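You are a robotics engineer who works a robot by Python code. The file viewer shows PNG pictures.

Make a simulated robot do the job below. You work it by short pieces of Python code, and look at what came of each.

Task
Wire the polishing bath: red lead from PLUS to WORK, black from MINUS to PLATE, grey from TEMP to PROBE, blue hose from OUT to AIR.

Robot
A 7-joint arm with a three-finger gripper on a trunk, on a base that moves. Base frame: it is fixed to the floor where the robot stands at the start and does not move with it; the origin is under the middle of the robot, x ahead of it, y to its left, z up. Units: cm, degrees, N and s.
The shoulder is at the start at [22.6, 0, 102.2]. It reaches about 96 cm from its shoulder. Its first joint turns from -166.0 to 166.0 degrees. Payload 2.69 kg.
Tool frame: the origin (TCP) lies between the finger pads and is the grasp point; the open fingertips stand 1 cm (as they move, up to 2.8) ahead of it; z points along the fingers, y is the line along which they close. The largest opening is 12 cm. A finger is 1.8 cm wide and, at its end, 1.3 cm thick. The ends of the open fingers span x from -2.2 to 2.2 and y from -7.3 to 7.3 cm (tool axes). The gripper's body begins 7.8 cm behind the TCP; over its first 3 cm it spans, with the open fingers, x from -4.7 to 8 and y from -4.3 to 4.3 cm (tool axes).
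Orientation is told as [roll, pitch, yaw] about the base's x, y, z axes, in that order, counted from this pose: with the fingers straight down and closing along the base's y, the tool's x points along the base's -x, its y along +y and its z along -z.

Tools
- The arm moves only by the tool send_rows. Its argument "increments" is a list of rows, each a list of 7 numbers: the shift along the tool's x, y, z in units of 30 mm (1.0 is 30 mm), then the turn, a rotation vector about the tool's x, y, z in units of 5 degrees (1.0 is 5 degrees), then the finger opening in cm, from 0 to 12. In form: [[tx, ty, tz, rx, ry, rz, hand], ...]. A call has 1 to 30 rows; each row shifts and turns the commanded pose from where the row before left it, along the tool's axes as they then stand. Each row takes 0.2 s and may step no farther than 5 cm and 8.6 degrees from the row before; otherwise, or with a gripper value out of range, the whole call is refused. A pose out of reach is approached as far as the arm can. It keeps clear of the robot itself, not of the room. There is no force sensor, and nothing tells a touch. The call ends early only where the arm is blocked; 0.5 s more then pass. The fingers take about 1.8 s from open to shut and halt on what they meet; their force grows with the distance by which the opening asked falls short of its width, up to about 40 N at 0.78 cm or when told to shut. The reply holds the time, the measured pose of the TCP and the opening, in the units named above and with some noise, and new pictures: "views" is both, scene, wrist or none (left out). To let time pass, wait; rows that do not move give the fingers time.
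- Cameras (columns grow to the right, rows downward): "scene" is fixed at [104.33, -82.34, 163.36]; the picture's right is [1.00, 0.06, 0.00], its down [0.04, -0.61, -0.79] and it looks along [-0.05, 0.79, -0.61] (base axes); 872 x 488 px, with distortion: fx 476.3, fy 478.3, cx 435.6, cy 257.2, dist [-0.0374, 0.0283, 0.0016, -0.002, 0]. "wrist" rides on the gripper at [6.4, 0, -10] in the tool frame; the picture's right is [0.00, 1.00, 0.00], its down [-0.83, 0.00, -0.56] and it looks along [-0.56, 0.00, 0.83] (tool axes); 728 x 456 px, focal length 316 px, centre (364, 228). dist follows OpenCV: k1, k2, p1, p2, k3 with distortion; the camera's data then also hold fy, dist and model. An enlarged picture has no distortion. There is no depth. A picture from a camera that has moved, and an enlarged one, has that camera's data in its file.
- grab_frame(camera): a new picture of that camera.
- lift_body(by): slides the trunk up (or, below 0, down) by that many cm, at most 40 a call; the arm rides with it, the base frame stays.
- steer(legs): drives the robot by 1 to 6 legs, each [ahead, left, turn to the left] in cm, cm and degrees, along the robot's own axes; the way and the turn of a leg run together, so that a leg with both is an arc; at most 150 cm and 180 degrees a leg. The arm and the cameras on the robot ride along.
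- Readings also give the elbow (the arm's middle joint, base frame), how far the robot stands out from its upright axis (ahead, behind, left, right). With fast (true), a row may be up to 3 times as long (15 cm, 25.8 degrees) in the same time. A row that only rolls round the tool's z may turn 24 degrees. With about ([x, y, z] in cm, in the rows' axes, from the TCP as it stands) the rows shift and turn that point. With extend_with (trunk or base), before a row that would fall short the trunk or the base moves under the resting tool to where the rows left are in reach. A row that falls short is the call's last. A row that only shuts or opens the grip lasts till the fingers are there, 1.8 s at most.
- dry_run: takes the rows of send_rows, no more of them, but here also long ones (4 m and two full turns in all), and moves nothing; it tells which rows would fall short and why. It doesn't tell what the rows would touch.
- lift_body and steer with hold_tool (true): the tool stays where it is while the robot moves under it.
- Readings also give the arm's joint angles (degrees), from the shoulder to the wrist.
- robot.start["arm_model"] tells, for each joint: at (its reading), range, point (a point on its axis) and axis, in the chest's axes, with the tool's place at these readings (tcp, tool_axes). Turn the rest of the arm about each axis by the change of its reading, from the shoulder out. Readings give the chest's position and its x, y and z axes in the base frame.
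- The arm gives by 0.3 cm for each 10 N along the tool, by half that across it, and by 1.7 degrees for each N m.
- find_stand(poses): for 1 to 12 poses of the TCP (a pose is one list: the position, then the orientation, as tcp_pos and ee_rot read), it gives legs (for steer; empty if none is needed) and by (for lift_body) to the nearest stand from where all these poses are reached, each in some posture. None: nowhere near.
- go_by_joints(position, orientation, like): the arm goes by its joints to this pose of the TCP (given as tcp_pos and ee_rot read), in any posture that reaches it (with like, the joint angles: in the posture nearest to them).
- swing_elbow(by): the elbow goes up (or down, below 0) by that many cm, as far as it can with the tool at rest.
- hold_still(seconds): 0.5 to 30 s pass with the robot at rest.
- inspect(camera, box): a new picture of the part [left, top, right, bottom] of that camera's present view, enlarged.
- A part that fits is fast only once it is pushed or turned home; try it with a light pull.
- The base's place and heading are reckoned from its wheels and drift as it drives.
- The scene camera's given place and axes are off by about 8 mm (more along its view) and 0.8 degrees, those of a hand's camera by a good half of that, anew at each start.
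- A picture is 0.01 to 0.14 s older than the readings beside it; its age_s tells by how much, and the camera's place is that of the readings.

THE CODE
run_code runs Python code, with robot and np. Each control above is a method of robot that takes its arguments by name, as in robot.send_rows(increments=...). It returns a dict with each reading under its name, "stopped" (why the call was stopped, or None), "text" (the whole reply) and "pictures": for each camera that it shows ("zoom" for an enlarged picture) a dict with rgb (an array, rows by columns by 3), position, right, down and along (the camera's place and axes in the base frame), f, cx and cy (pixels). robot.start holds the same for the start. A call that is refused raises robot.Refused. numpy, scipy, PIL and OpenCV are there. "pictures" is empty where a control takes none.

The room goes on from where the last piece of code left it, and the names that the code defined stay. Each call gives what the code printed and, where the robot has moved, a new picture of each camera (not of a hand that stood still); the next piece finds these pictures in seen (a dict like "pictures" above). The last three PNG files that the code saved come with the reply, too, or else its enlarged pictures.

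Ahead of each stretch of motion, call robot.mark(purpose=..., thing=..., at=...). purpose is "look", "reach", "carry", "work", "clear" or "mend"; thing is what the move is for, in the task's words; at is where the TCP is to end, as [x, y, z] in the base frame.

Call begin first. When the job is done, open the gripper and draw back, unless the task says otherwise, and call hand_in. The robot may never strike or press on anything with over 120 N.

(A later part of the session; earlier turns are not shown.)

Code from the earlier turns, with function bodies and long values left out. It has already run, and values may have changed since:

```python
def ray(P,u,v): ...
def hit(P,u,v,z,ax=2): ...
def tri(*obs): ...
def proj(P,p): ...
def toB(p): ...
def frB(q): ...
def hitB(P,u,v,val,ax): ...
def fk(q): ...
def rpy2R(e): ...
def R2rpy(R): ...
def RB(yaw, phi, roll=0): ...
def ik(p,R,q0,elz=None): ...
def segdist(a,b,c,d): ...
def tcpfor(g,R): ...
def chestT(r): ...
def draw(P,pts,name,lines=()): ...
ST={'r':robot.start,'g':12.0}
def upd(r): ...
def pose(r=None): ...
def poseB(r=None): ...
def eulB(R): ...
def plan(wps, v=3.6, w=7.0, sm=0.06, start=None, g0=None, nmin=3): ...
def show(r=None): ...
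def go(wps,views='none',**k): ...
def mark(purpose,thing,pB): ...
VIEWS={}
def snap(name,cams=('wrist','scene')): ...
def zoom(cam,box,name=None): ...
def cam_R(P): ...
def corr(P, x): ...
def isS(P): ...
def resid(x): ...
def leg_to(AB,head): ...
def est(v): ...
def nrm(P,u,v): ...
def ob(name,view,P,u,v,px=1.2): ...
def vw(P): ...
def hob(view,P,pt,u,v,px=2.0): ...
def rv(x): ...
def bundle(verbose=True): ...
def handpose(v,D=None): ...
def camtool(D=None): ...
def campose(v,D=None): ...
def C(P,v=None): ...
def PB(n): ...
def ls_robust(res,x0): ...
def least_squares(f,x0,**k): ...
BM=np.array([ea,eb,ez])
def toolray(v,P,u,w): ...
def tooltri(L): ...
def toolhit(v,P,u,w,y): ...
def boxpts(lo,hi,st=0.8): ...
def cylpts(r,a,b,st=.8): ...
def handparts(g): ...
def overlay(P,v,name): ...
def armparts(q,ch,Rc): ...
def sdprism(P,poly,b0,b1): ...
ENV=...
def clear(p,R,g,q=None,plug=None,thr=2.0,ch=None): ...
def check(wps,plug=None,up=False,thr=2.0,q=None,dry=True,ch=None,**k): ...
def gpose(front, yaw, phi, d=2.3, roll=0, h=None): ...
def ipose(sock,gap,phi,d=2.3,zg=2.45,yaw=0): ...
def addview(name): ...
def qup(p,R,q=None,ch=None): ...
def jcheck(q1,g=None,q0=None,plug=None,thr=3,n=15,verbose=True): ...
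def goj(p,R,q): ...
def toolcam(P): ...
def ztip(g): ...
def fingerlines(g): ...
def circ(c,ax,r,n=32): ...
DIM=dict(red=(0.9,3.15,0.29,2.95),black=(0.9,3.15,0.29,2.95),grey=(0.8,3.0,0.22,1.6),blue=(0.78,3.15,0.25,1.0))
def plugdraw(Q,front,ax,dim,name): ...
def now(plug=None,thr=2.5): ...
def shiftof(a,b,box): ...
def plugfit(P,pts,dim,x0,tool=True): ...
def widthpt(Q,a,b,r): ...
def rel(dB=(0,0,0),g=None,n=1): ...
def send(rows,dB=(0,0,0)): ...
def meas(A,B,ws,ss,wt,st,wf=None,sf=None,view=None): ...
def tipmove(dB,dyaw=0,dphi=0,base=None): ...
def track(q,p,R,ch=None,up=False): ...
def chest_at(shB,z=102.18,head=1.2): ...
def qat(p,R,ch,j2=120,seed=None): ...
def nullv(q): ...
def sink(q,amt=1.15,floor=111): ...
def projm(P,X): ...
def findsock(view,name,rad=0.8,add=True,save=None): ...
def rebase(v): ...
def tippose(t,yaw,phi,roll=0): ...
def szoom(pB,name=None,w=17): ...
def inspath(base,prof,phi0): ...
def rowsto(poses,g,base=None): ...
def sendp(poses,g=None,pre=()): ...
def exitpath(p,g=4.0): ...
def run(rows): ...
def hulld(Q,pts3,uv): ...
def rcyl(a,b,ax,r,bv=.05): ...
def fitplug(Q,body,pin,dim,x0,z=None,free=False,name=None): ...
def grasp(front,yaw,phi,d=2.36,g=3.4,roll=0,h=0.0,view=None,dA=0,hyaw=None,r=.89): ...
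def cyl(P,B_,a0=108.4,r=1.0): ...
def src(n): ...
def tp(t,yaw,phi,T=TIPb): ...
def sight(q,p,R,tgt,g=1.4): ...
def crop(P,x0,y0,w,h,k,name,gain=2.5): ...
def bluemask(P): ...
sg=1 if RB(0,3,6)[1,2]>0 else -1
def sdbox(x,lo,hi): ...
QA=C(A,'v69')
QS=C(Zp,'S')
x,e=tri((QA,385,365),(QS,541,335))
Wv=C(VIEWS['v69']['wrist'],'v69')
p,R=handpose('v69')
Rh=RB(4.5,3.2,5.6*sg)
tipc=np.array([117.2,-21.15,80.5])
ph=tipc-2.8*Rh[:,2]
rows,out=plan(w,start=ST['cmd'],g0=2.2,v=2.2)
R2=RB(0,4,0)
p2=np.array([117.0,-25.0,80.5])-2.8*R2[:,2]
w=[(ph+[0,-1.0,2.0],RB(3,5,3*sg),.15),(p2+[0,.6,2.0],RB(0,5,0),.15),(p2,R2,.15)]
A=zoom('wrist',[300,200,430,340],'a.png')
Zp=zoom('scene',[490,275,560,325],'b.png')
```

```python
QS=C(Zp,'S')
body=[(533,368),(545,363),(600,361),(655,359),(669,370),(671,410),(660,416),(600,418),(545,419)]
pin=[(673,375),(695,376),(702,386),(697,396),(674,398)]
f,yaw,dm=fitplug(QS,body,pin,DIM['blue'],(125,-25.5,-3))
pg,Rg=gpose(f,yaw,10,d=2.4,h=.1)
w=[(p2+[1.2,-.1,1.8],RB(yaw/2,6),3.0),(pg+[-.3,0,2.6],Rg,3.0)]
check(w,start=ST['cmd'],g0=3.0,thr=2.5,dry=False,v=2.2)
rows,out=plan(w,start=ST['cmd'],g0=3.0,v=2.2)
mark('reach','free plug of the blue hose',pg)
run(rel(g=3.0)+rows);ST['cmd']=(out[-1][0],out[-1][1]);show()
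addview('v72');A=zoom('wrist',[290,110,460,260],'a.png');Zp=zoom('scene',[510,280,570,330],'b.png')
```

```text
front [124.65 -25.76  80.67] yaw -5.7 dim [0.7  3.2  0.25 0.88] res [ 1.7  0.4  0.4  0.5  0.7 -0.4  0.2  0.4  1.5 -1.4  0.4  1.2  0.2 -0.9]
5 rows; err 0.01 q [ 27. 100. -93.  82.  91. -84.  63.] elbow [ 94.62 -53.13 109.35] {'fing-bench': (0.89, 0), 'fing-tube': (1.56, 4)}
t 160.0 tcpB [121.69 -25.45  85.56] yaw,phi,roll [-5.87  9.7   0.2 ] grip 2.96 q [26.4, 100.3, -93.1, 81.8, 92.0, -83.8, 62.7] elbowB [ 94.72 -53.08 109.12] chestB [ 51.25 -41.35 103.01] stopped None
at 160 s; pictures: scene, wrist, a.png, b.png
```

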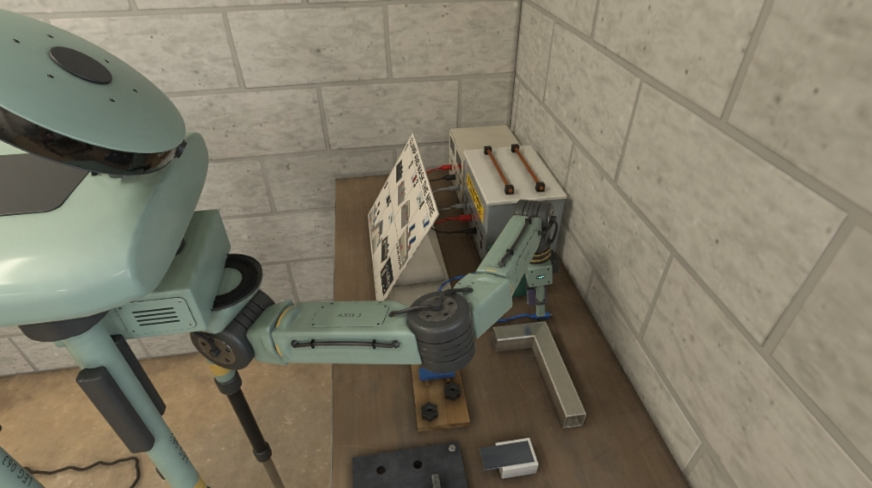

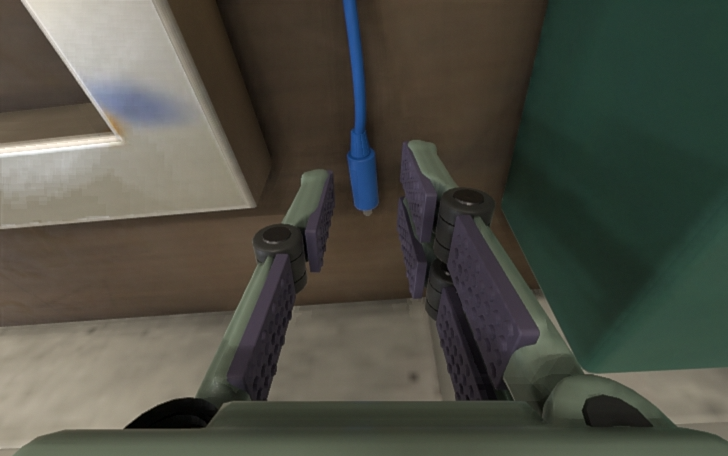

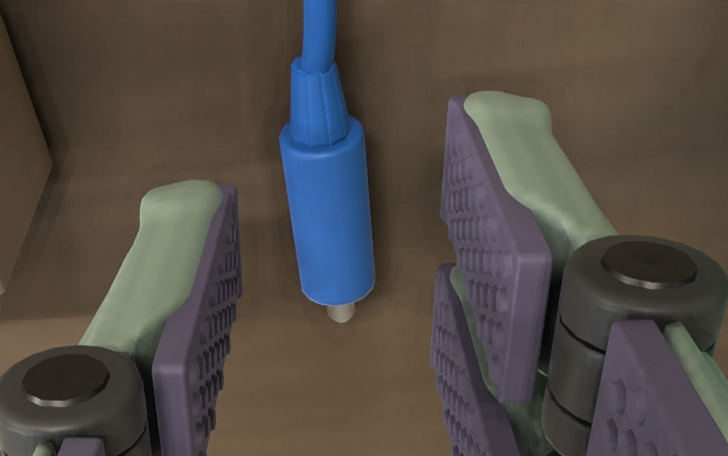

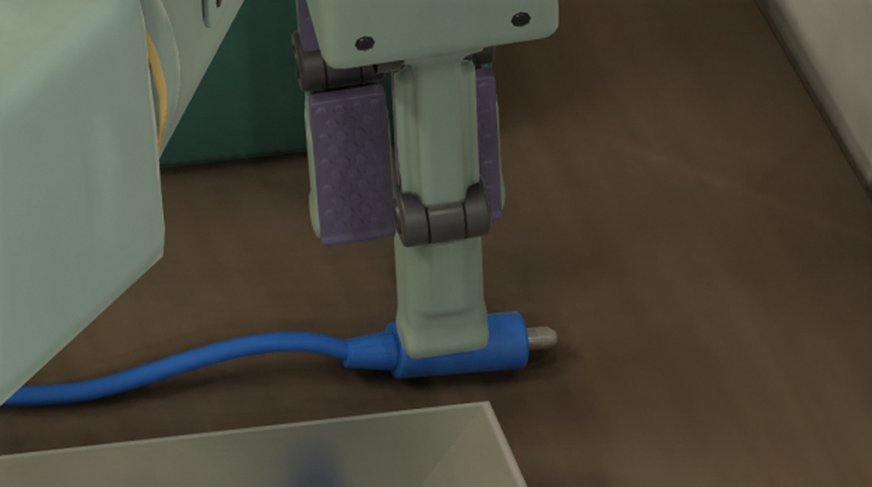

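```python
body=[(280,138),(286,124),(287,190),(294,240),(301,288),(312,300),(336,305.5),(362,298),(375,281),(371,230),(367,180),(363,127),(355,118)]
pin=[(327,309),(331,319),(342,323),(352,318),(355,306)]
f,yaw,dm=fitplug(C(A,'v72'),body,pin,DIM['blue'],(124.65,-25.6,0),free=True,name='b.png')
f,yaw,dm=fitplug(C(A,'v72'),body,pin,(0.69,3.24,.25,.86),(124.65,-25.6,0))
x,e=tri((C(A,'v72'),341,314),(C(Zp,'S'),555,337));print(toB(x),e)
x,e=tri((C(A,'v72'),316,63),(C(Zp,'S'),347,351));print(toB(x),e)
```

```text
front [124.82 -25.7   80.66] yaw -0.5 dim [0.69 3.22 0.27 0.8 ] res [ 0.6 -0.4  0.  -0.3 -0.5  0.2  0.  -0.1 -0.2  0.1  0.2 -0.2  0.4  0.   0.6 -0.6  0.2 -0.3 -0.   0.   0.  -0. ]
front [124.82 -25.7   80.66] yaw -0.5 dim [0.69 3.24 0.25 0.86] res [ 0.8  0.8  0.1 -0.2 -0.4  0.2  0.1 -0.1 -0.1  0.2  0.3  0.1  1.5 -0.8  1.2  1.1  1.2 -1.1]
[125.62 -25.73  80.57] [0.03, 0.03]
[120.38 -25.61  80.75] [0.02, 0.02]
at 160 s; pictures: b.png
```

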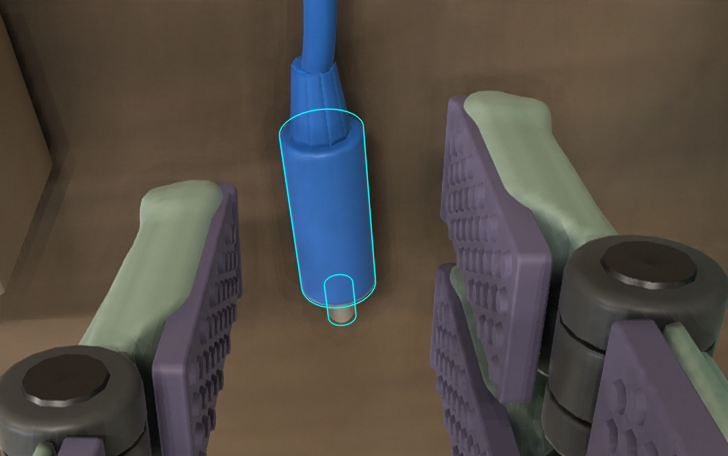

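```python
print(PB('AIR'),PB('PLATE'),PB('OUT'))
ST['shift']=np.array([.08,.2,0])
ENV['pump']=lambda x:sdbox(x+ST['shift'],(113.4,-18.1,80),(126.7,-8.2,90))
def tipfor(phi,d,h=.05):
    fr=np.array([0,0,80.67]);p,R=gpose(fr,0,phi,d=d,h=h);return R.T@(fr+[.9,0,0]-p)
ch=chestT(ST['r'])
for phig,d in [(10,2.4),(11,2.4),(11,2.5),(10,2.55)]:
    T=tipfor(phig,d);print(phig,d,T.round(2))
    for nm,dx,phi in [('pre.7',-.7,phig-1.5),('pre',-.15,phig-.5),('pre',-.15,phig),('in.3',.3,phig),('home',.9,phig),('home',.9,phig+1),('home',.9,phig+2),('home',.9,phig+3)]:
        p,R=tp(PB('AIR')+[dx,0,0],0,phi,T);print('   ',nm,phi,p.round(2),{k:v for k,v in clear(p,R,1.4,None,None,1.6).items()})
```

```text
[113.27  -1.6   84.95] [113.21   5.    84.95] [113.41 -13.21  84.94]
10 2.4 [-3.25  0.    3.13]
    pre.7 8.5 [108.89  -1.6   87.56] {'box-bath': 1.11, 'box-lid': 1.07, 'cam-leg': 1.55}
    pre 9.5 [109.39  -1.6   87.5 ] {'box-bath': 0.77, 'box-lid': 0.77, 'fing-bath': 1.26}
    pre 10 [109.37  -1.6   87.47] {'box-bath': 0.87, 'box-lid': 0.89, 'fing-bath': 1.26}
    in.3 10 [109.82  -1.6   87.47] {'box-bath': 0.42, 'box-lid': 0.45, 'fing-bath': 0.81}
    home 10 [110.42  -1.6   87.47] {'box-bath': -0.18, 'box-lid': -0.05, 'fing-bath': 0.21}
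    home 11 [110.38  -1.6   87.4 ] {'box-bath': 0.04, 'box-lid': 0.18, 'fing-bath': 0.21}
    home 12 [110.34  -1.6   87.34] {'box-bath': 0.25, 'box-lid': 0.37, 'fing-bath': 0.22}
    home 13 [110.29  -1.6   87.27] {'box-bath': 0.46, 'box-lid': 0.61, 'fing-bath': 0.22}
11 2.4 [-3.24  0.    3.23]
    pre.7 9.5 [108.84  -1.6   87.6 ] {'box-bath': 1.32, 'box-lid': 1.31, 'cam-leg': 1.29}
    pre 10.5 [109.34  -1.6   87.53] {'box-bath': 0.99, 'box-lid': 1.01, 'cam-leg': 1.54, 'fing-bath': 1.27}
    pre 11 [109.32  -1.6   87.5 ] {'box-bath': 1.09, 'box-lid': 1.14, 'cam-leg': 1.4, 'fing-bath': 1.27}
    in.3 11 [109.77  -1.6   87.5 ] {'box-bath': 0.64, 'box-lid': 0.69, 'fing-bath': 0.82}
    home 11 [110.37  -1.6   87.5 ] {'box-bath': 0.04, 'box-lid': 0.11, 'fing-bath': 0.22}
    home 12 [110.33  -1.6   87.43] {'box-bath': 0.26, 'box-lid': 0.34, 'fing-bath': 0.23}
    home 13 [110.28  -1.6   87.36] {'box-bath': 0.47, 'box-lid': 0.59, 'fing-bath': 0.23}
    home 14 [110.24  -1.6   87.29] {'box-bath': 0.68, 'box-lid': 0.84, 'cam-leg': 1.58, 'fing-bath': 0.23}
11 2.5 [-3.34  0.    3.24]
    pre.7 9.5 [108.74  -1.6   87.6 ] {'box-bath': 1.42, 'box-lid': 1.41, 'cam-leg': 1.19}
    pre 10.5 [109.24  -1.6   87.53] {'box-bath': 1.09, 'box-lid': 1.11, 'cam-leg': 1.44, 'fing-bath': 1.37}
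    pre 11 [109.22  -1.6   87.5 ] {'box-bath': 1.19, 'box-lid': 1.24, 'cam-leg': 1.3, 'fing-bath': 1.37}
    in.3 11 [109.67  -1.6   87.5 ] {'box-bath': 0.74, 'box-lid': 0.79, 'fing-bath': 0.92}
    home 11 [110.27  -1.6   87.5 ] {'box-bath': 0.14, 'box-lid': 0.2, 'fing-bath': 0.32}
    home 12 [110.23  -1.6   87.43] {'box-bath': 0.36, 'box-lid': 0.44, 'fing-bath': 0.33}
    home 13 [110.18  -1.6   87.36] {'box-bath': 0.57, 'box-lid': 0.69, 'fing-bath': 0.33}
    home 14 [110.14  -1.6   87.29] {'box-bath': 0.78, 'box-lid': 0.94, 'cam-leg': 1.49, 'fing-bath': 0.33}
10 2.55 [-3.4   0.    3.16]
    pre.7 8.5 [108.74  -1.6   87.57] {'box-bath': 1.26, 'box-lid': 1.22, 'cam-leg': 1.41}
    pre 9.5 [109.24  -1.6   87.5 ] {'box-bath': 0.92, 'box-lid': 0.92, 'fing-bath': 1.41}
    pre 10 [109.22  -1.6   87.47] {'box-bath': 1.02, 'box-lid': 1.04, 'cam-leg': 1.51, 'fing-bath': 1.41}
    in.3 10 [109.67  -1.6   87.47] {'box-bath': 0.57, 'box-lid': 0.6, 'fing-bath': 0.96}
    home 10 [110.27  -1.6   87.47] {'box-bath': -0.03, 'box-lid': 0.1, 'fing-bath': 0.36}
    home 11 [110.23  -1.6   87.4 ] {'box-bath': 0.19, 'box-lid': 0.28, 'fing-bath': 0.36}
    home 12 [110.19  -1.6   87.33] {'box-bath': 0.4, 'box-lid': 0.51, 'fing-bath': 0.37}
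    home 13 [110.14  -1.6   87.26] {'box-bath': 0.61, 'box-lid': 0.75, 'fing-bath': 0.37}
at 160 s; pictures: none, as the robot has not moved
```

```python
grasp((124.8,-25.7,80.67),-.5,11,d=2.45,view='v72',g=3.0,r=.7,h=0.0)
addview('v73');A=zoom('wrist',[328,205,404,281],'a.png');B=szoom((123.5,-25.7,81),'b.png')
print(ST['cmd'][0],toB(handpose('v73')[0]))
```

```text
3 rows; err 0.01 q [ 28.  98. -95.  84.  89. -81.  58.] elbow [ 94.76 -53.82 107.95] {'fing-bench': (0.0, 2), 'fing-tube': (1.03, 2)}
every row is in reach
t 162.5 tcpB [121.79 -25.67  83.28] yaw,phi,roll [-0.8 11.   0. ] grip 1.4 q [27.6, 98.1, -94.0, 83.8, 89.1, -81.1, 58.6] elbowB [ 94.46 -53.7  107.88] chestB [ 51.25 -41.35 103.  ] stopped None
[121.86 -25.67  83.17] [121.82 -25.71  83.3 ]
at 163 s; pictures: scene, wrist, a.png, b.png
```

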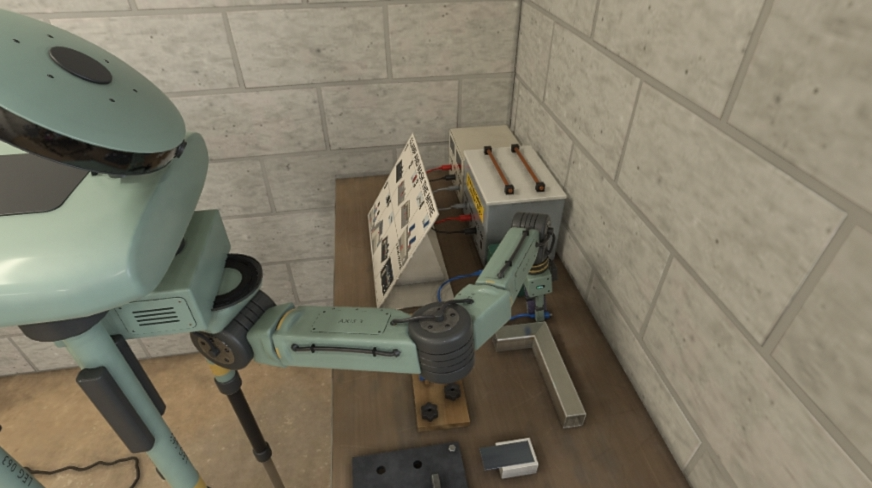

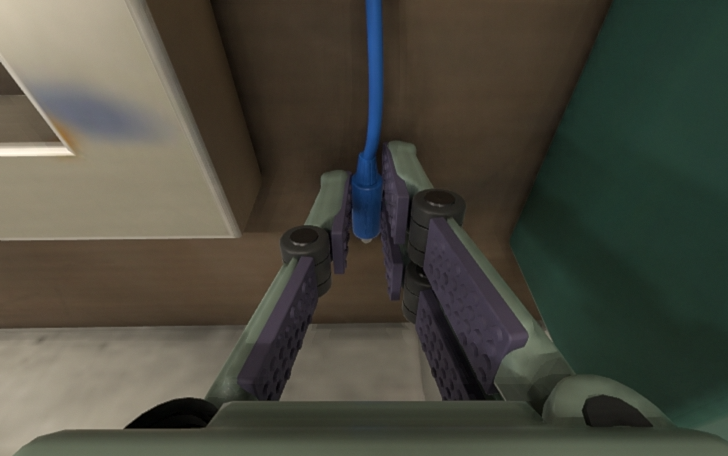

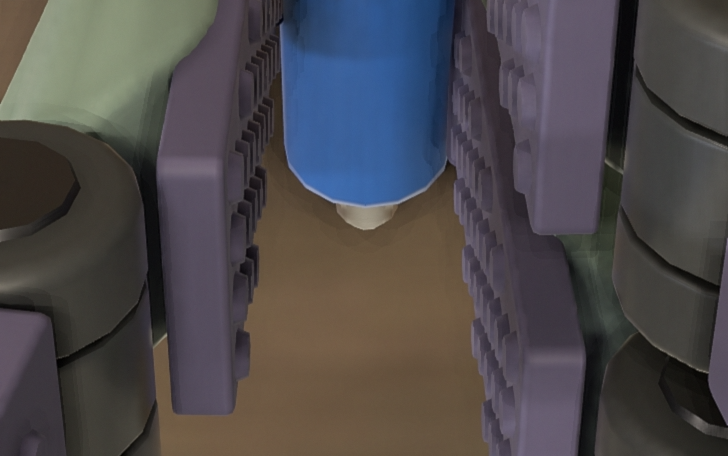

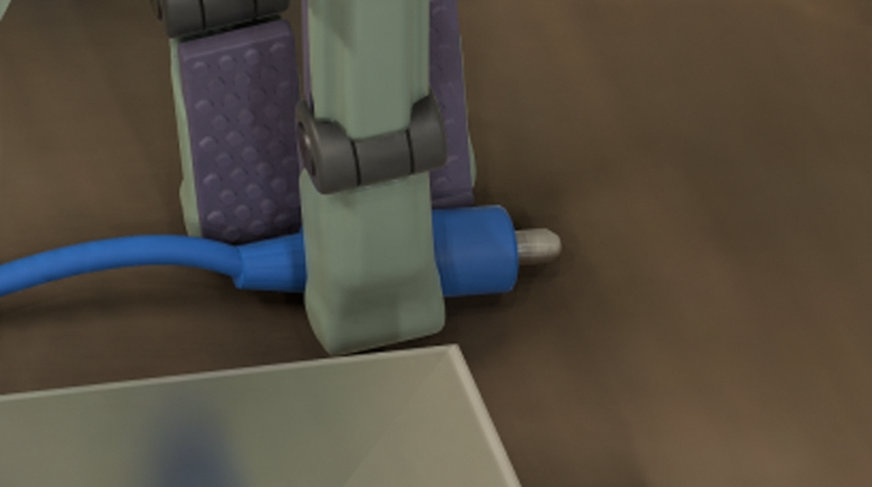

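```python
p,R=handpose('v73');x,e=tri((C(A,'v73'),367,220),(C(B,'S'),558,245));print(toB(x),e,R.T@(x-p),R.T@(frB([125.68,-25.71,80.65])-p))
TIP=np.array([-3.28,0,3.27]);PIN=[TIP]
Zl=zoom('scene',[400,240,560,335],'a.png')
pp,Rp=tippose(PB('AIR')-[.65,0,0],0,10);print(pp)
p0=ST['cmd'][0]
w=[(p0+[-.8,.1,3],RB(0,10),0),(np.array([114,-24.3,90.]),RB(0,7),0),(np.array([108.6,-21.3,90.8]),RB(0,4),0),(np.array([108.5,-13.2,90.7]),RB(0,6),0),(np.array([108.6,-7,89.6]),RB(0,8.5),0),(pp+[-.15,-1.2,.3],Rp,0),(pp,Rp,0)]
for up in (False,True): q=check(w,start=ST['cmd'],g0=0,plug=PIN,thr=2.5,dry=False,up=up,v=3,sm=.035);print(sight(q,pp,Rp,PB('AIR')))
rows,out=plan(w,start=ST['cmd'],g0=0,v=3,sm=.035);print(robot.dry_run(increments=rows)['text'][:200])
q=np.array(ST['r']['joint angles'])
for o in out:
    q,e=track(q,o[0],o[1]);print(o[0].round(1),q.round(),clear(o[0],o[1],1.4,q,PIN,2))
```

```text
[125.61 -25.77  80.7 ] [0.09, 0.09] [-3.23 -0.01  3.28] [-3.28  0.05  3.34]
[108.82  -1.6   87.6 ]
15 rows; err 0.01 q [ -0. 103. -94.  81.  94. -87.  82.] elbow [ 96.24 -36.76 111.05] {'fing-bench': (1.2, 0), 'pin-bench': (1.63, 0), 'cam-board': (1.65, 8), 'fing-pump': (2.32, 10), 'pin-pump': (1.18, 10), 'fing-pOUT': (2.01, 9), 'pin-pOUT': (2.01, 9), 'box-lid': (1.06, 11), 'cam-leg': (1.16, 13), 'box-bath': (1.39, 11), 'fing-bath': (1.83, 14), 'pin-bath': (0.66, 14), 'flange-board': (2.15, 13), 'fore-board': (1.51, 14)}
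{'fing': 2.0, 'fore': 4.3, 'elbow': 3.3}
15 rows; err 0.0 q [  -8.  124. -123.   81.  121.  -66.   76.] elbow [ 91.34 -33.44 121.53] {'fing-bench': (1.2, 0), 'pin-bench': (1.63, 0), 'cam-board': (1.65, 8), 'fing-pump': (2.32, 10), 'pin-pump': (1.18, 10), 'fing-pOUT': (2.01, 9), 'pin-pOUT': (2.01, 9), 'box-lid': (1.06, 11), 'cam-leg': (1.16, 13), 'box-bath': (1.39, 11), 'fing-bath': (1.83, 14), 'pin-bath': (0.66, 14), 'flange-board': (2.15, 13)}
{'fing': 2.0}
every row is in reach
[121.6 -25.6  84.2] [ 28.  99. -93.  84.  90. -82.  58.] {'fing-bench': 1.1, 'pin-bench': 1.63}
[120.4 -25.5  86.3] [ 28. 100. -92.  85.  92. -84.  59.] {}
[118.1 -25.   87.7] [ 29. 102. -90.  89.  94. -86.  61.] {}
[115.7 -24.6  89.1] [ 31. 103. -89.  93.  96. -87.  64.] {}
[113.3 -23.8  90. ] [ 31. 104. -87.  96.  98. -89.  67.] {}
[110.8 -22.5  90.5] [ 31. 104. -86.  99. 100. -89.  70.] {}
[109.  -20.9  90.7] [ 29. 105. -86. 100. 101. -90.  73.] {}
[108.6 -18.3  90.8] [ 26. 105. -86.  99. 101. -90.  75.] {'cam-board': 1.72, 'pin-pump': 1.3}
[108.5 -15.5  90.7] [ 21. 105. -87.  97. 100. -90.  77.] {'cam-board': 1.65, 'pin-pump': 1.3}
[108.5 -12.7  90.6] [ 17. 105. -88.  94.  99. -89.  79.] {'cam-board': 1.65, 'fing-pOUT': 1.99, 'pin-pump': 1.27}
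[108.6  -9.9  90.1] [ 13. 105. -90.  92.  98. -89.  80.] {'cam-board': 1.82, 'fing-pOUT': 1.71, 'pin-pump': 1.18}
[108.6  -7.1  89.5] [  9. 105. -91.  89.  97. -88.  81.] {'box-bath': 1.39, 'box-lid': 1.06, 'cam-leg': 1.81, 'pin-bath': 1.82, 'pin-pump': 1.51}
[108.6  -4.5  88.6] [  5. 104. -92.  86.  95. -87.  82.] {'box-bath': 1.5, 'box-lid': 1.32, 'cam-leg': 1.4, 'pin-bath': 0.87}
[108.7  -2.4  87.8] [  1. 104. -94.  83.  94. -87.  82.] {'box-bath': 1.5, 'box-lid': 1.45, 'cam-leg': 1.16, 'fing-bath': 1.88, 'pin-bath': 0.73, 'fore-board': 1.74}
[108.8  -1.6  87.6] [ -0. 103. -94.  81.  94. -87.  82.] {'box-bath': 1.43, 'box-lid': 1.43, 'cam-leg': 1.16, 'fing-bath': 1.81, 'pin-bath': 0.66, 'fore-board': 1.51}
at 163 s; pictures: scene, wrist, a.png
```

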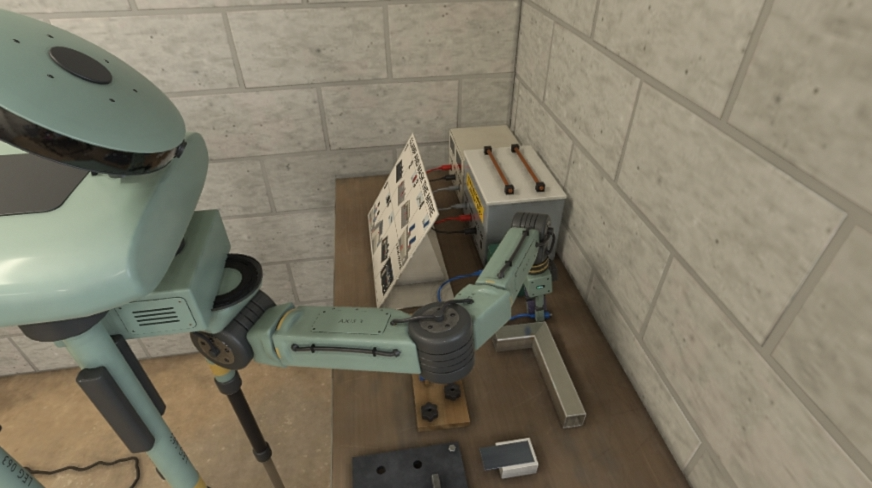

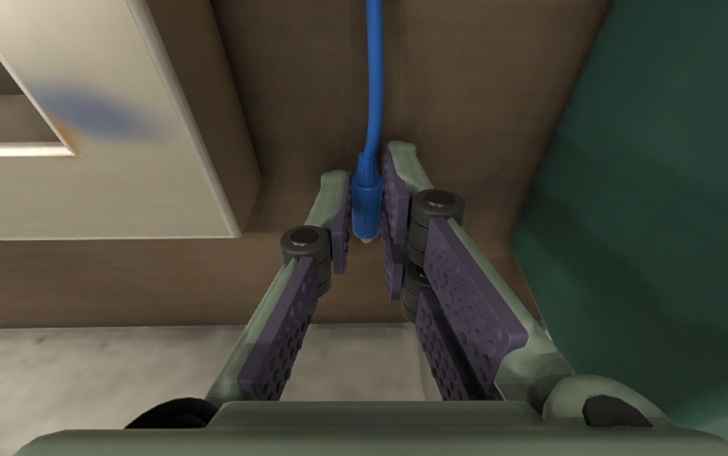

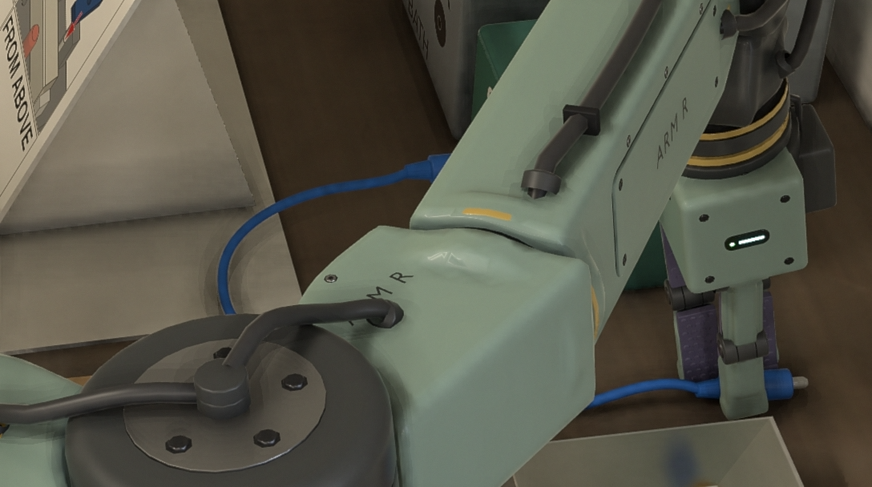

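```python
rebase('v73')
mark('carry','blue hose plug to AIR',pp)
go(w,start=ST['cmd'],g0=0,v=3,sm=.035);now(PIN,2.5)
addview('v74');A=zoom('wrist',[328,205,404,281],'a.png');B=szoom(PB('AIR')-[1,0,0],'b.png',w=8)
Zl=zoom('scene',[360,125,520,330],'c.png')
```

```text
t 165.9 tcpB [108.88  -1.76  87.31] yaw,phi,roll [-0.12  9.9  -0.1 ] grip 1.4 q [-0.2, 103.0, -93.9, 81.0, 93.6, -87.0, 82.2] elbowB [ 96.33 -36.69 110.8 ] chestB [ 51.2  -41.36 102.93] stopped None
{'box-bath': 1.34, 'box-lid': 1.38, 'cam-leg': 1.17, 'fing-bath': 1.75, 'flange-board': 2.22, 'pin-bath': 0.6, 'fore-board': 1.3}
at 166 s; pictures: scene, wrist, a.png, b.png, c.png
```

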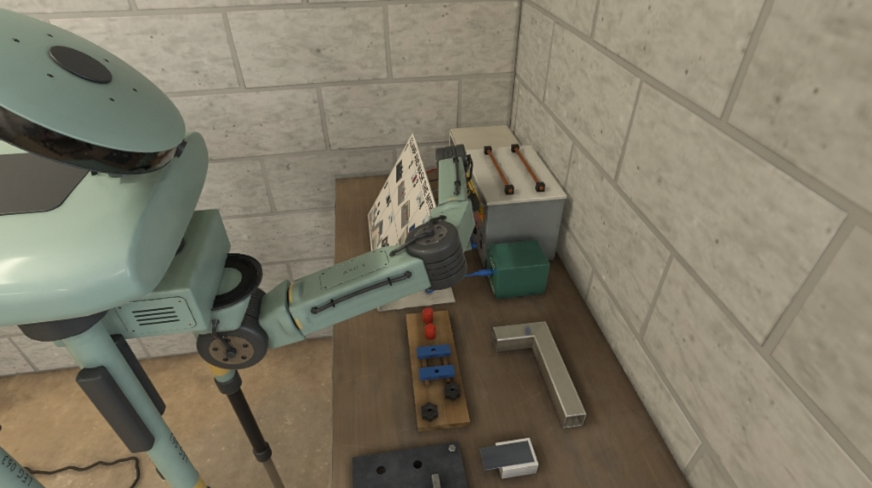

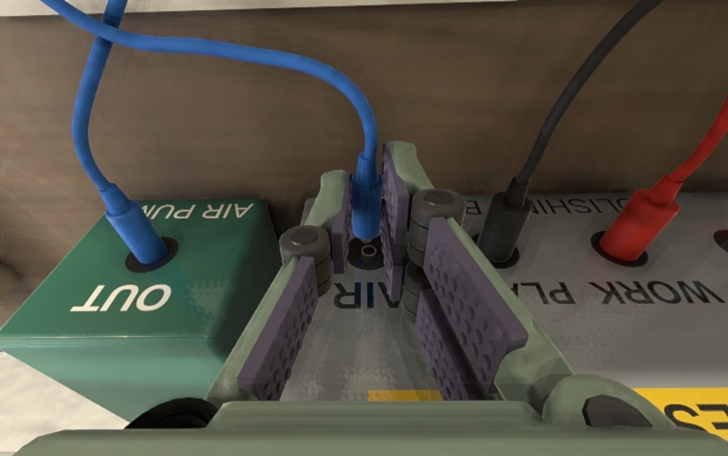

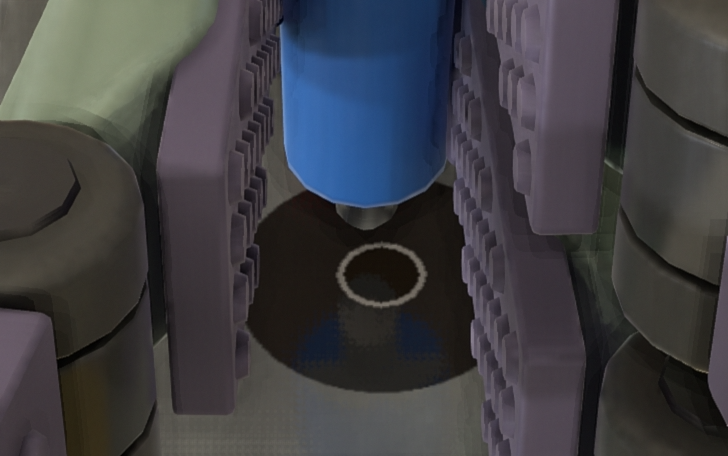

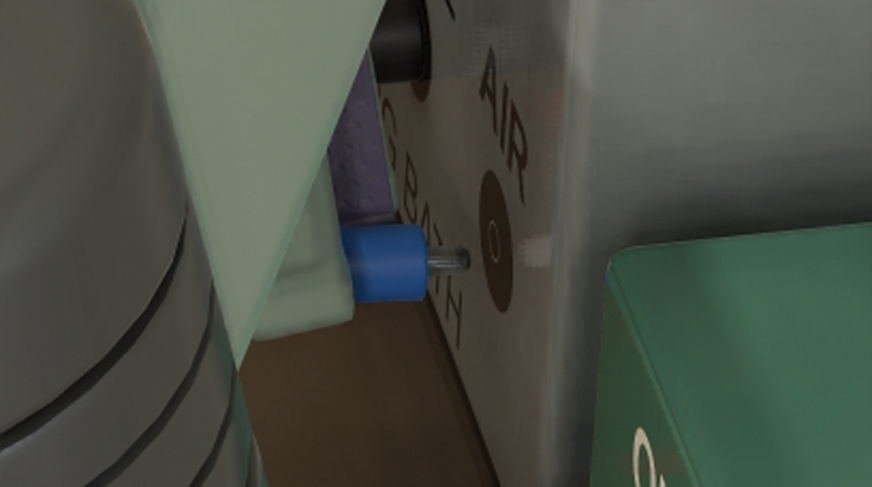

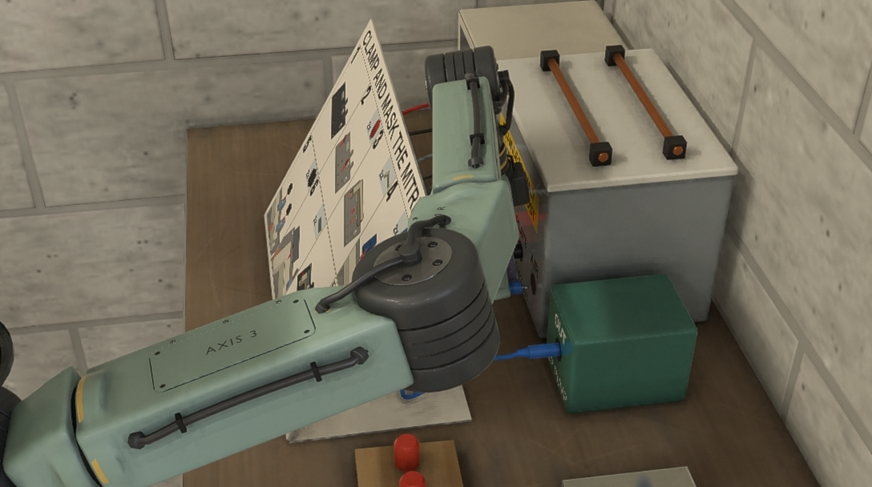

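```python
d=meas(A,B,(381.5,274.5),(494.3,241.5),(366.5,220.5),(468,260),view='v74')
crop(A,300,185,145,135,4,'a.png',2.0);crop(B,410,205,120,85,6,'b.png',2.5)
# card check against the start picture
Zc=zoom('scene',[360,125,470,320]);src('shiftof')
```

```text
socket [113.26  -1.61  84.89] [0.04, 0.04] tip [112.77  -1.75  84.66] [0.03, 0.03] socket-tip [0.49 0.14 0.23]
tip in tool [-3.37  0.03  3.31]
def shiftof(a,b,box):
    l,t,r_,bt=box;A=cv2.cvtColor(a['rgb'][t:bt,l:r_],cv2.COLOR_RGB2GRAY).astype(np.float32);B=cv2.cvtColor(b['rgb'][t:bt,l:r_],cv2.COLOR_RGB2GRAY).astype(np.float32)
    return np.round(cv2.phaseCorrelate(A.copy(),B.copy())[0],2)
at 166 s; pictures: a.png, b.png
```

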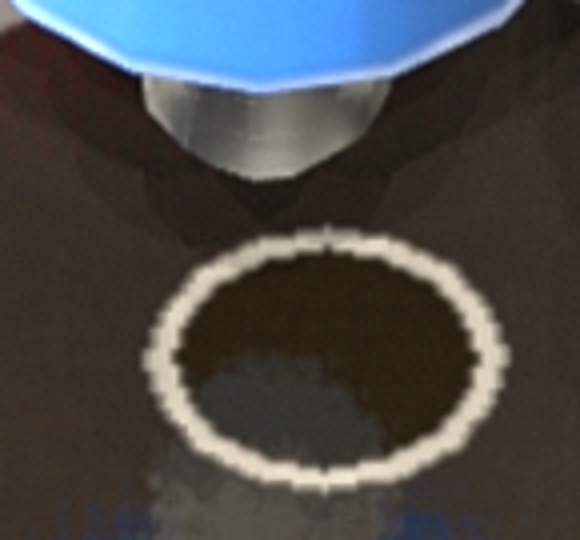

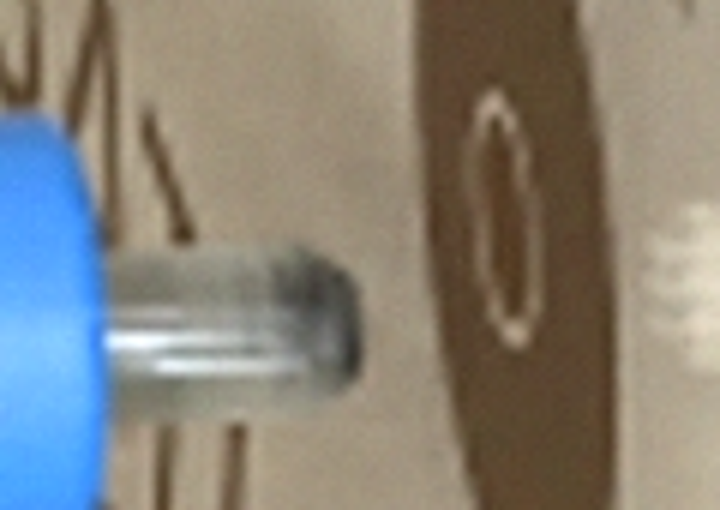

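```python
TIP=np.array([-3.33,.02,3.3]);PIN=[TIP]
rebase('v74')
q=np.array(ST['r']['joint angles'])
for dB,dp in [((.34,.12,.22),1.1),((.8,.14,.23),1.3),((1.45,.14,.23),2.6)]:
    p,R=tipmove(dB,0,dp);q,e=track(q,p,R);print(dB,clear(p,R,1.4,q,None,2))
sendp([tipmove((.14,.07,.13),0,.6),tipmove((.33,.11,.21),0,1.1)])
addview('v75');A=zoom('wrist',[328,205,404,281]);B=szoom(PB('AIR')-[1,0,0],w=8)
crop(A,300,175,135,115,5,'a.png',2.0);crop(B,420,200,120,85,6,'b.png',2.5)
```

```text
(0.34, 0.12, 0.22) {'box-bath': 1.26, 'box-lid': 1.3, 'cam-leg': 1.24, 'fing-bath': 1.43, 'fore-board': 1.36}
(0.8, 0.14, 0.23) {'box-bath': 0.84, 'box-lid': 0.89, 'cam-leg': 1.62, 'fing-bath': 0.97, 'fore-board': 1.43}
(1.45, 0.14, 0.23) {'box-bath': 0.47, 'box-lid': 0.57, 'cam-leg': 1.89, 'fing-bath': 0.32, 'fore-board': 1.39}
t 166.7 tcpB [109.14  -1.64  87.54] yaw,phi,roll [-0.14 11.    0.29] grip 1.4 q [-0.1, 103.2, -93.9, 81.3, 92.8, -86.5, 82.6] elbowB [ 96.09 -36.79 111.03] chestB [ 51.2  -41.37 102.93] stopped None
at 167 s; pictures: scene, wrist, a.png, b.png
```

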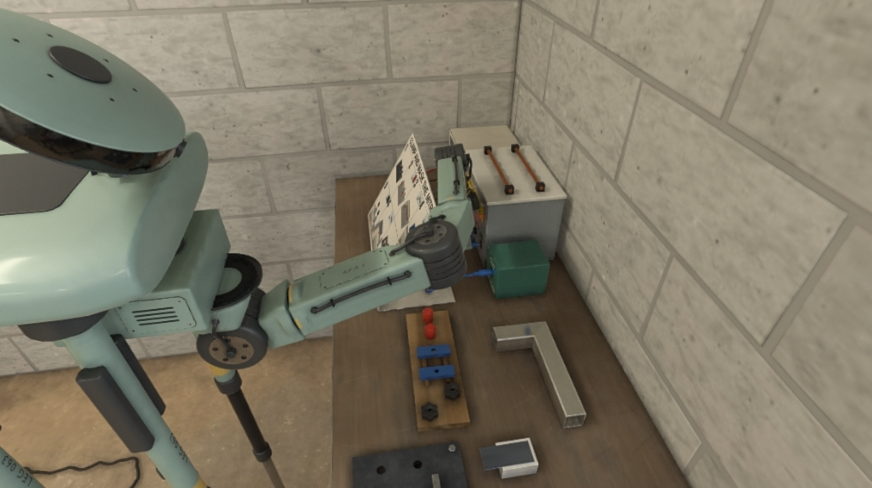

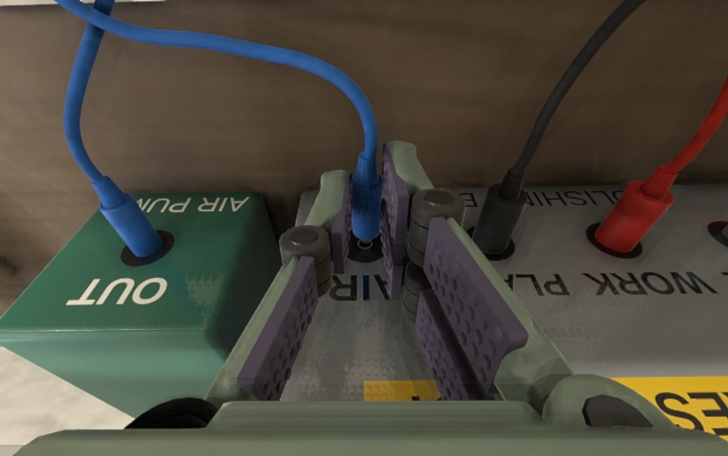

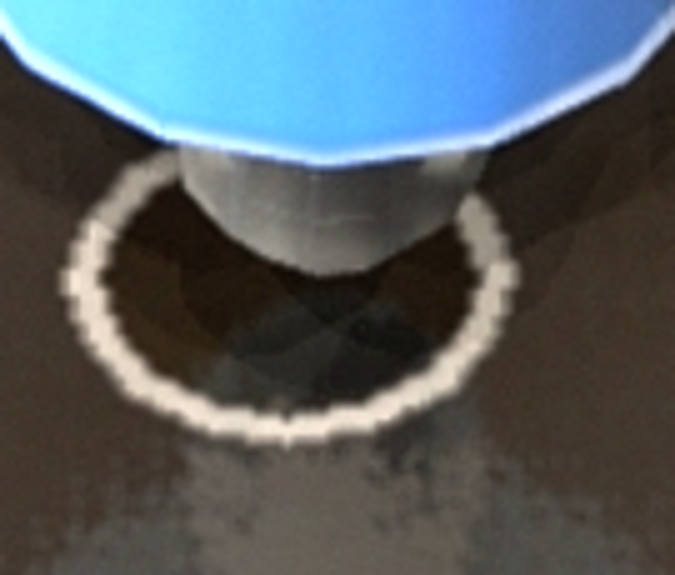

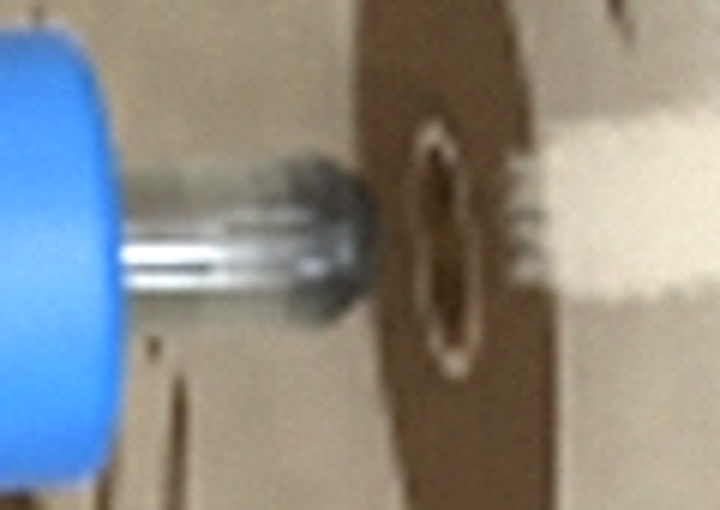

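```python
d=meas(A,B,(358.2,231.4),(494,241.5),(366.5,220.5),(481,239.7),view='v75')
mark('work','blue hose plug into AIR',tipmove((d[0]+.95,d[1],d[2]),0,1.5)[0])
c=np.array([0,d[1]*.9,d[2]*.9])
sendp([tipmove(c+[.08,0,0]),tipmove(c+[d[0]+.3,0,0],0,.2)])
addview('v76');A=zoom('wrist',[328,205,404,281],'a.png');B=szoom(PB('AIR')-[1,0,0],'b.png',w=8)
```

```text
socket [113.24  -1.68  84.97] [0.02, 0.02] tip [113.02  -1.62  85.01] [0.02, 0.02] socket-tip [ 0.21 -0.06 -0.04]
tip in tool [-3.31  0.02  3.25]
t 167.4 tcpB [109.5   -1.39  87.61] yaw,phi,roll [-0.18 11.2   0.1 ] grip 1.4 q [-0.3, 103.9, -95.0, 80.9, 93.3, -85.7, 82.2] elbowB [ 96.2  -36.44 111.27] chestB [ 51.18 -41.36 102.95] stopped None
at 167 s; pictures: scene, wrist, a.png, b.png
```

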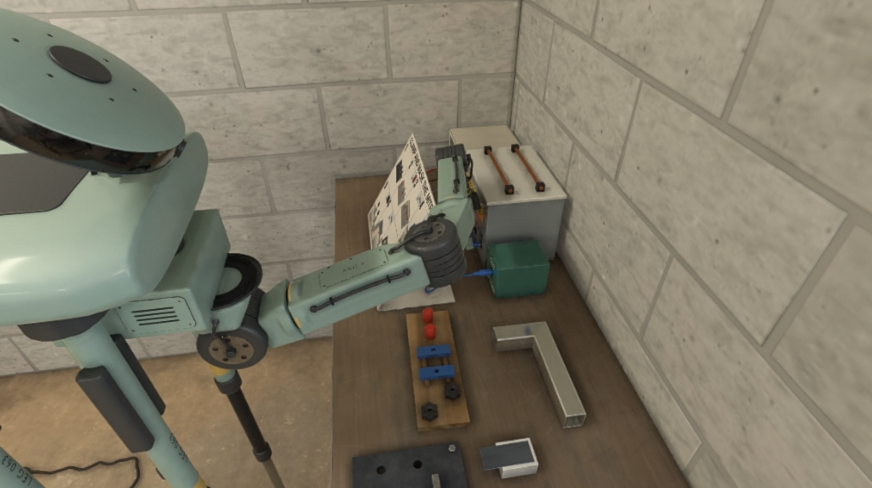

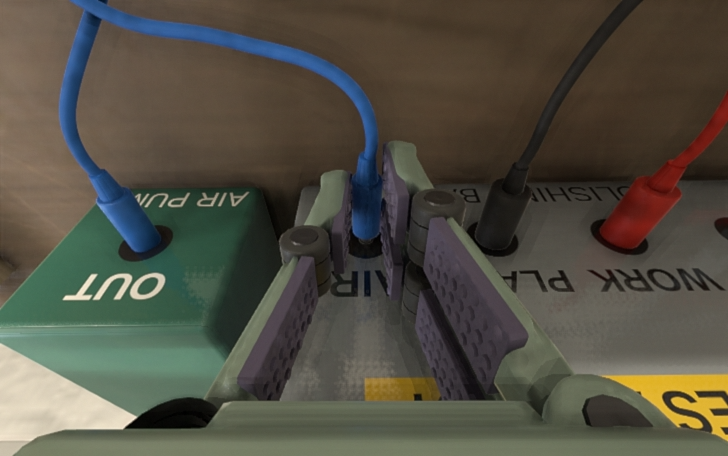

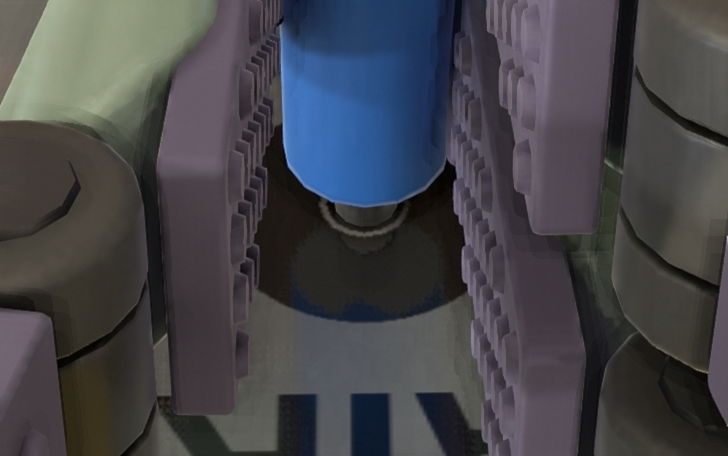

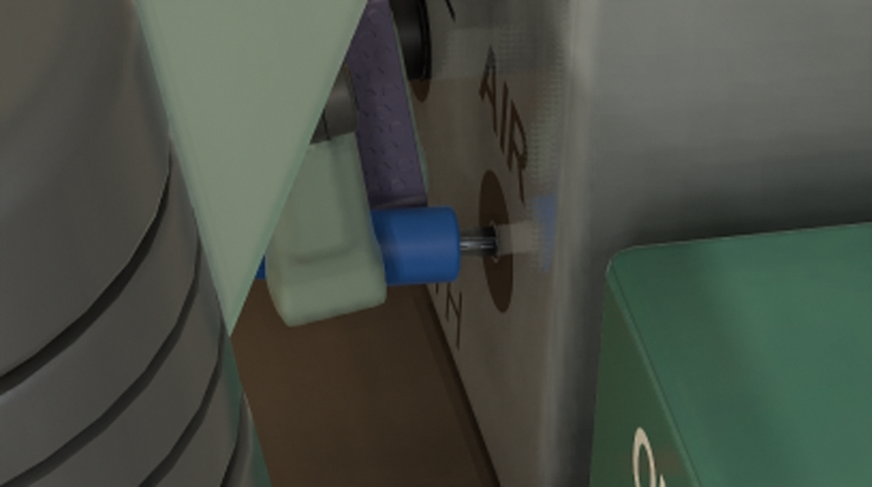

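```python
print(ST['cmd'][0],toB(handpose('v76')[0]))
sendp([tipmove((.4,0,0),0,.7),tipmove((.8,0,0),0,1.5),tipmove((1.15,0,0),0,2.3)])
addview('v77');A=zoom('wrist',[328,205,404,281],'a.png');B=szoom(PB('AIR')-[1,0,0],'b.png',w=8)
print(ST['cmd'][0],toB(handpose('v77')[0]));now(None,2)
```

```text
[109.66  -1.72  87.43] [109.47  -1.52  87.56]
t 168.4 tcpB [110.27  -1.49  87.49] yaw,phi,roll [ 0.  12.7  0. ] grip 1.4 q [-0.5, 103.8, -95.3, 80.4, 91.9, -85.3, 82.1] elbowB [ 96.34 -36.58 111.19] chestB [ 51.17 -41.36 102.95] stopped None
[110.71  -1.72  87.27] [110.2   -1.58  87.46]
{'box-bath': 0.43, 'box-lid': 0.53, 'cam-leg': 1.94, 'fing-bath': 0.25, 'fore-board': 1.46}
at 168 s; pictures: scene, wrist, a.png, b.png
```

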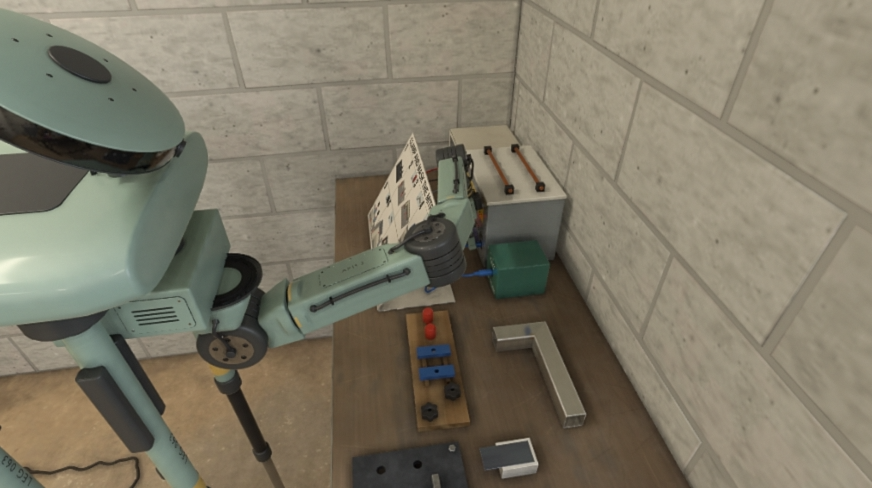

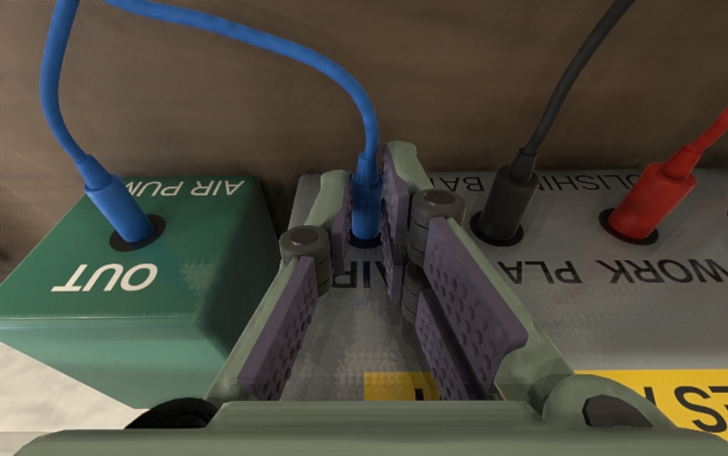

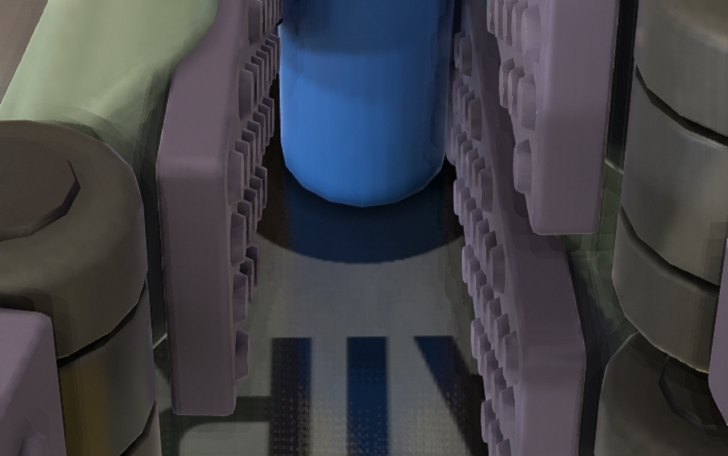

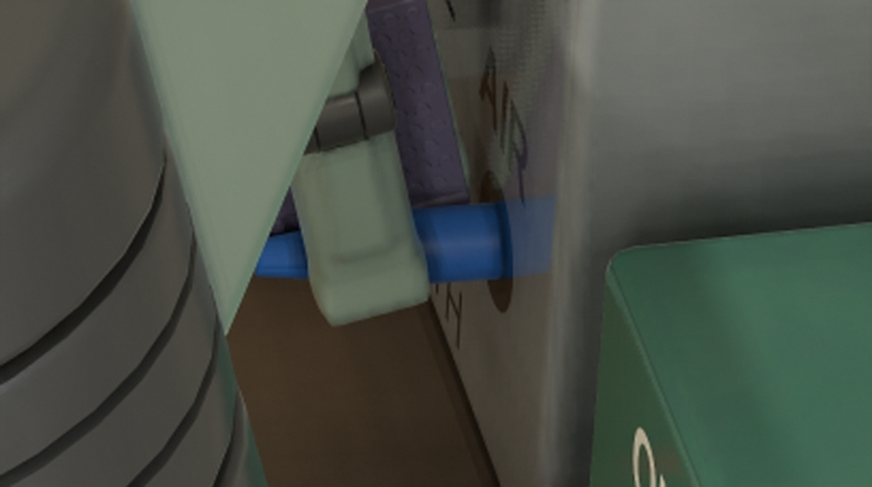

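```python
mark('work','light pull on the blue plug in AIR',tipmove((-.66,0,0),0,-.7)[0])
sendp([tipmove((-.34,.03,.05),0,-.35),tipmove((-.66,.06,.1),0,-.7)])
addview('v78');A=zoom('wrist',[328,205,404,281],'a.png');B=szoom(PB('AIR')-[1,0,0],'b.png',w=8)
print(ST['cmd'][0],toB(handpose('v78')[0]))
```

```text
t 169.1 tcpB [110.26  -1.49  87.5 ] yaw,phi,roll [-0.2 13.   0. ] grip 1.4 q [-0.4, 103.8, -95.2, 80.8, 91.6, -85.4, 82.5] elbowB [ 96.06 -36.66 111.4 ] chestB [ 51.2  -41.28 102.99] stopped None
[110.08  -1.66  87.42] [110.22  -1.54  87.51]
at 169 s; pictures: scene, wrist, a.png, b.png
```

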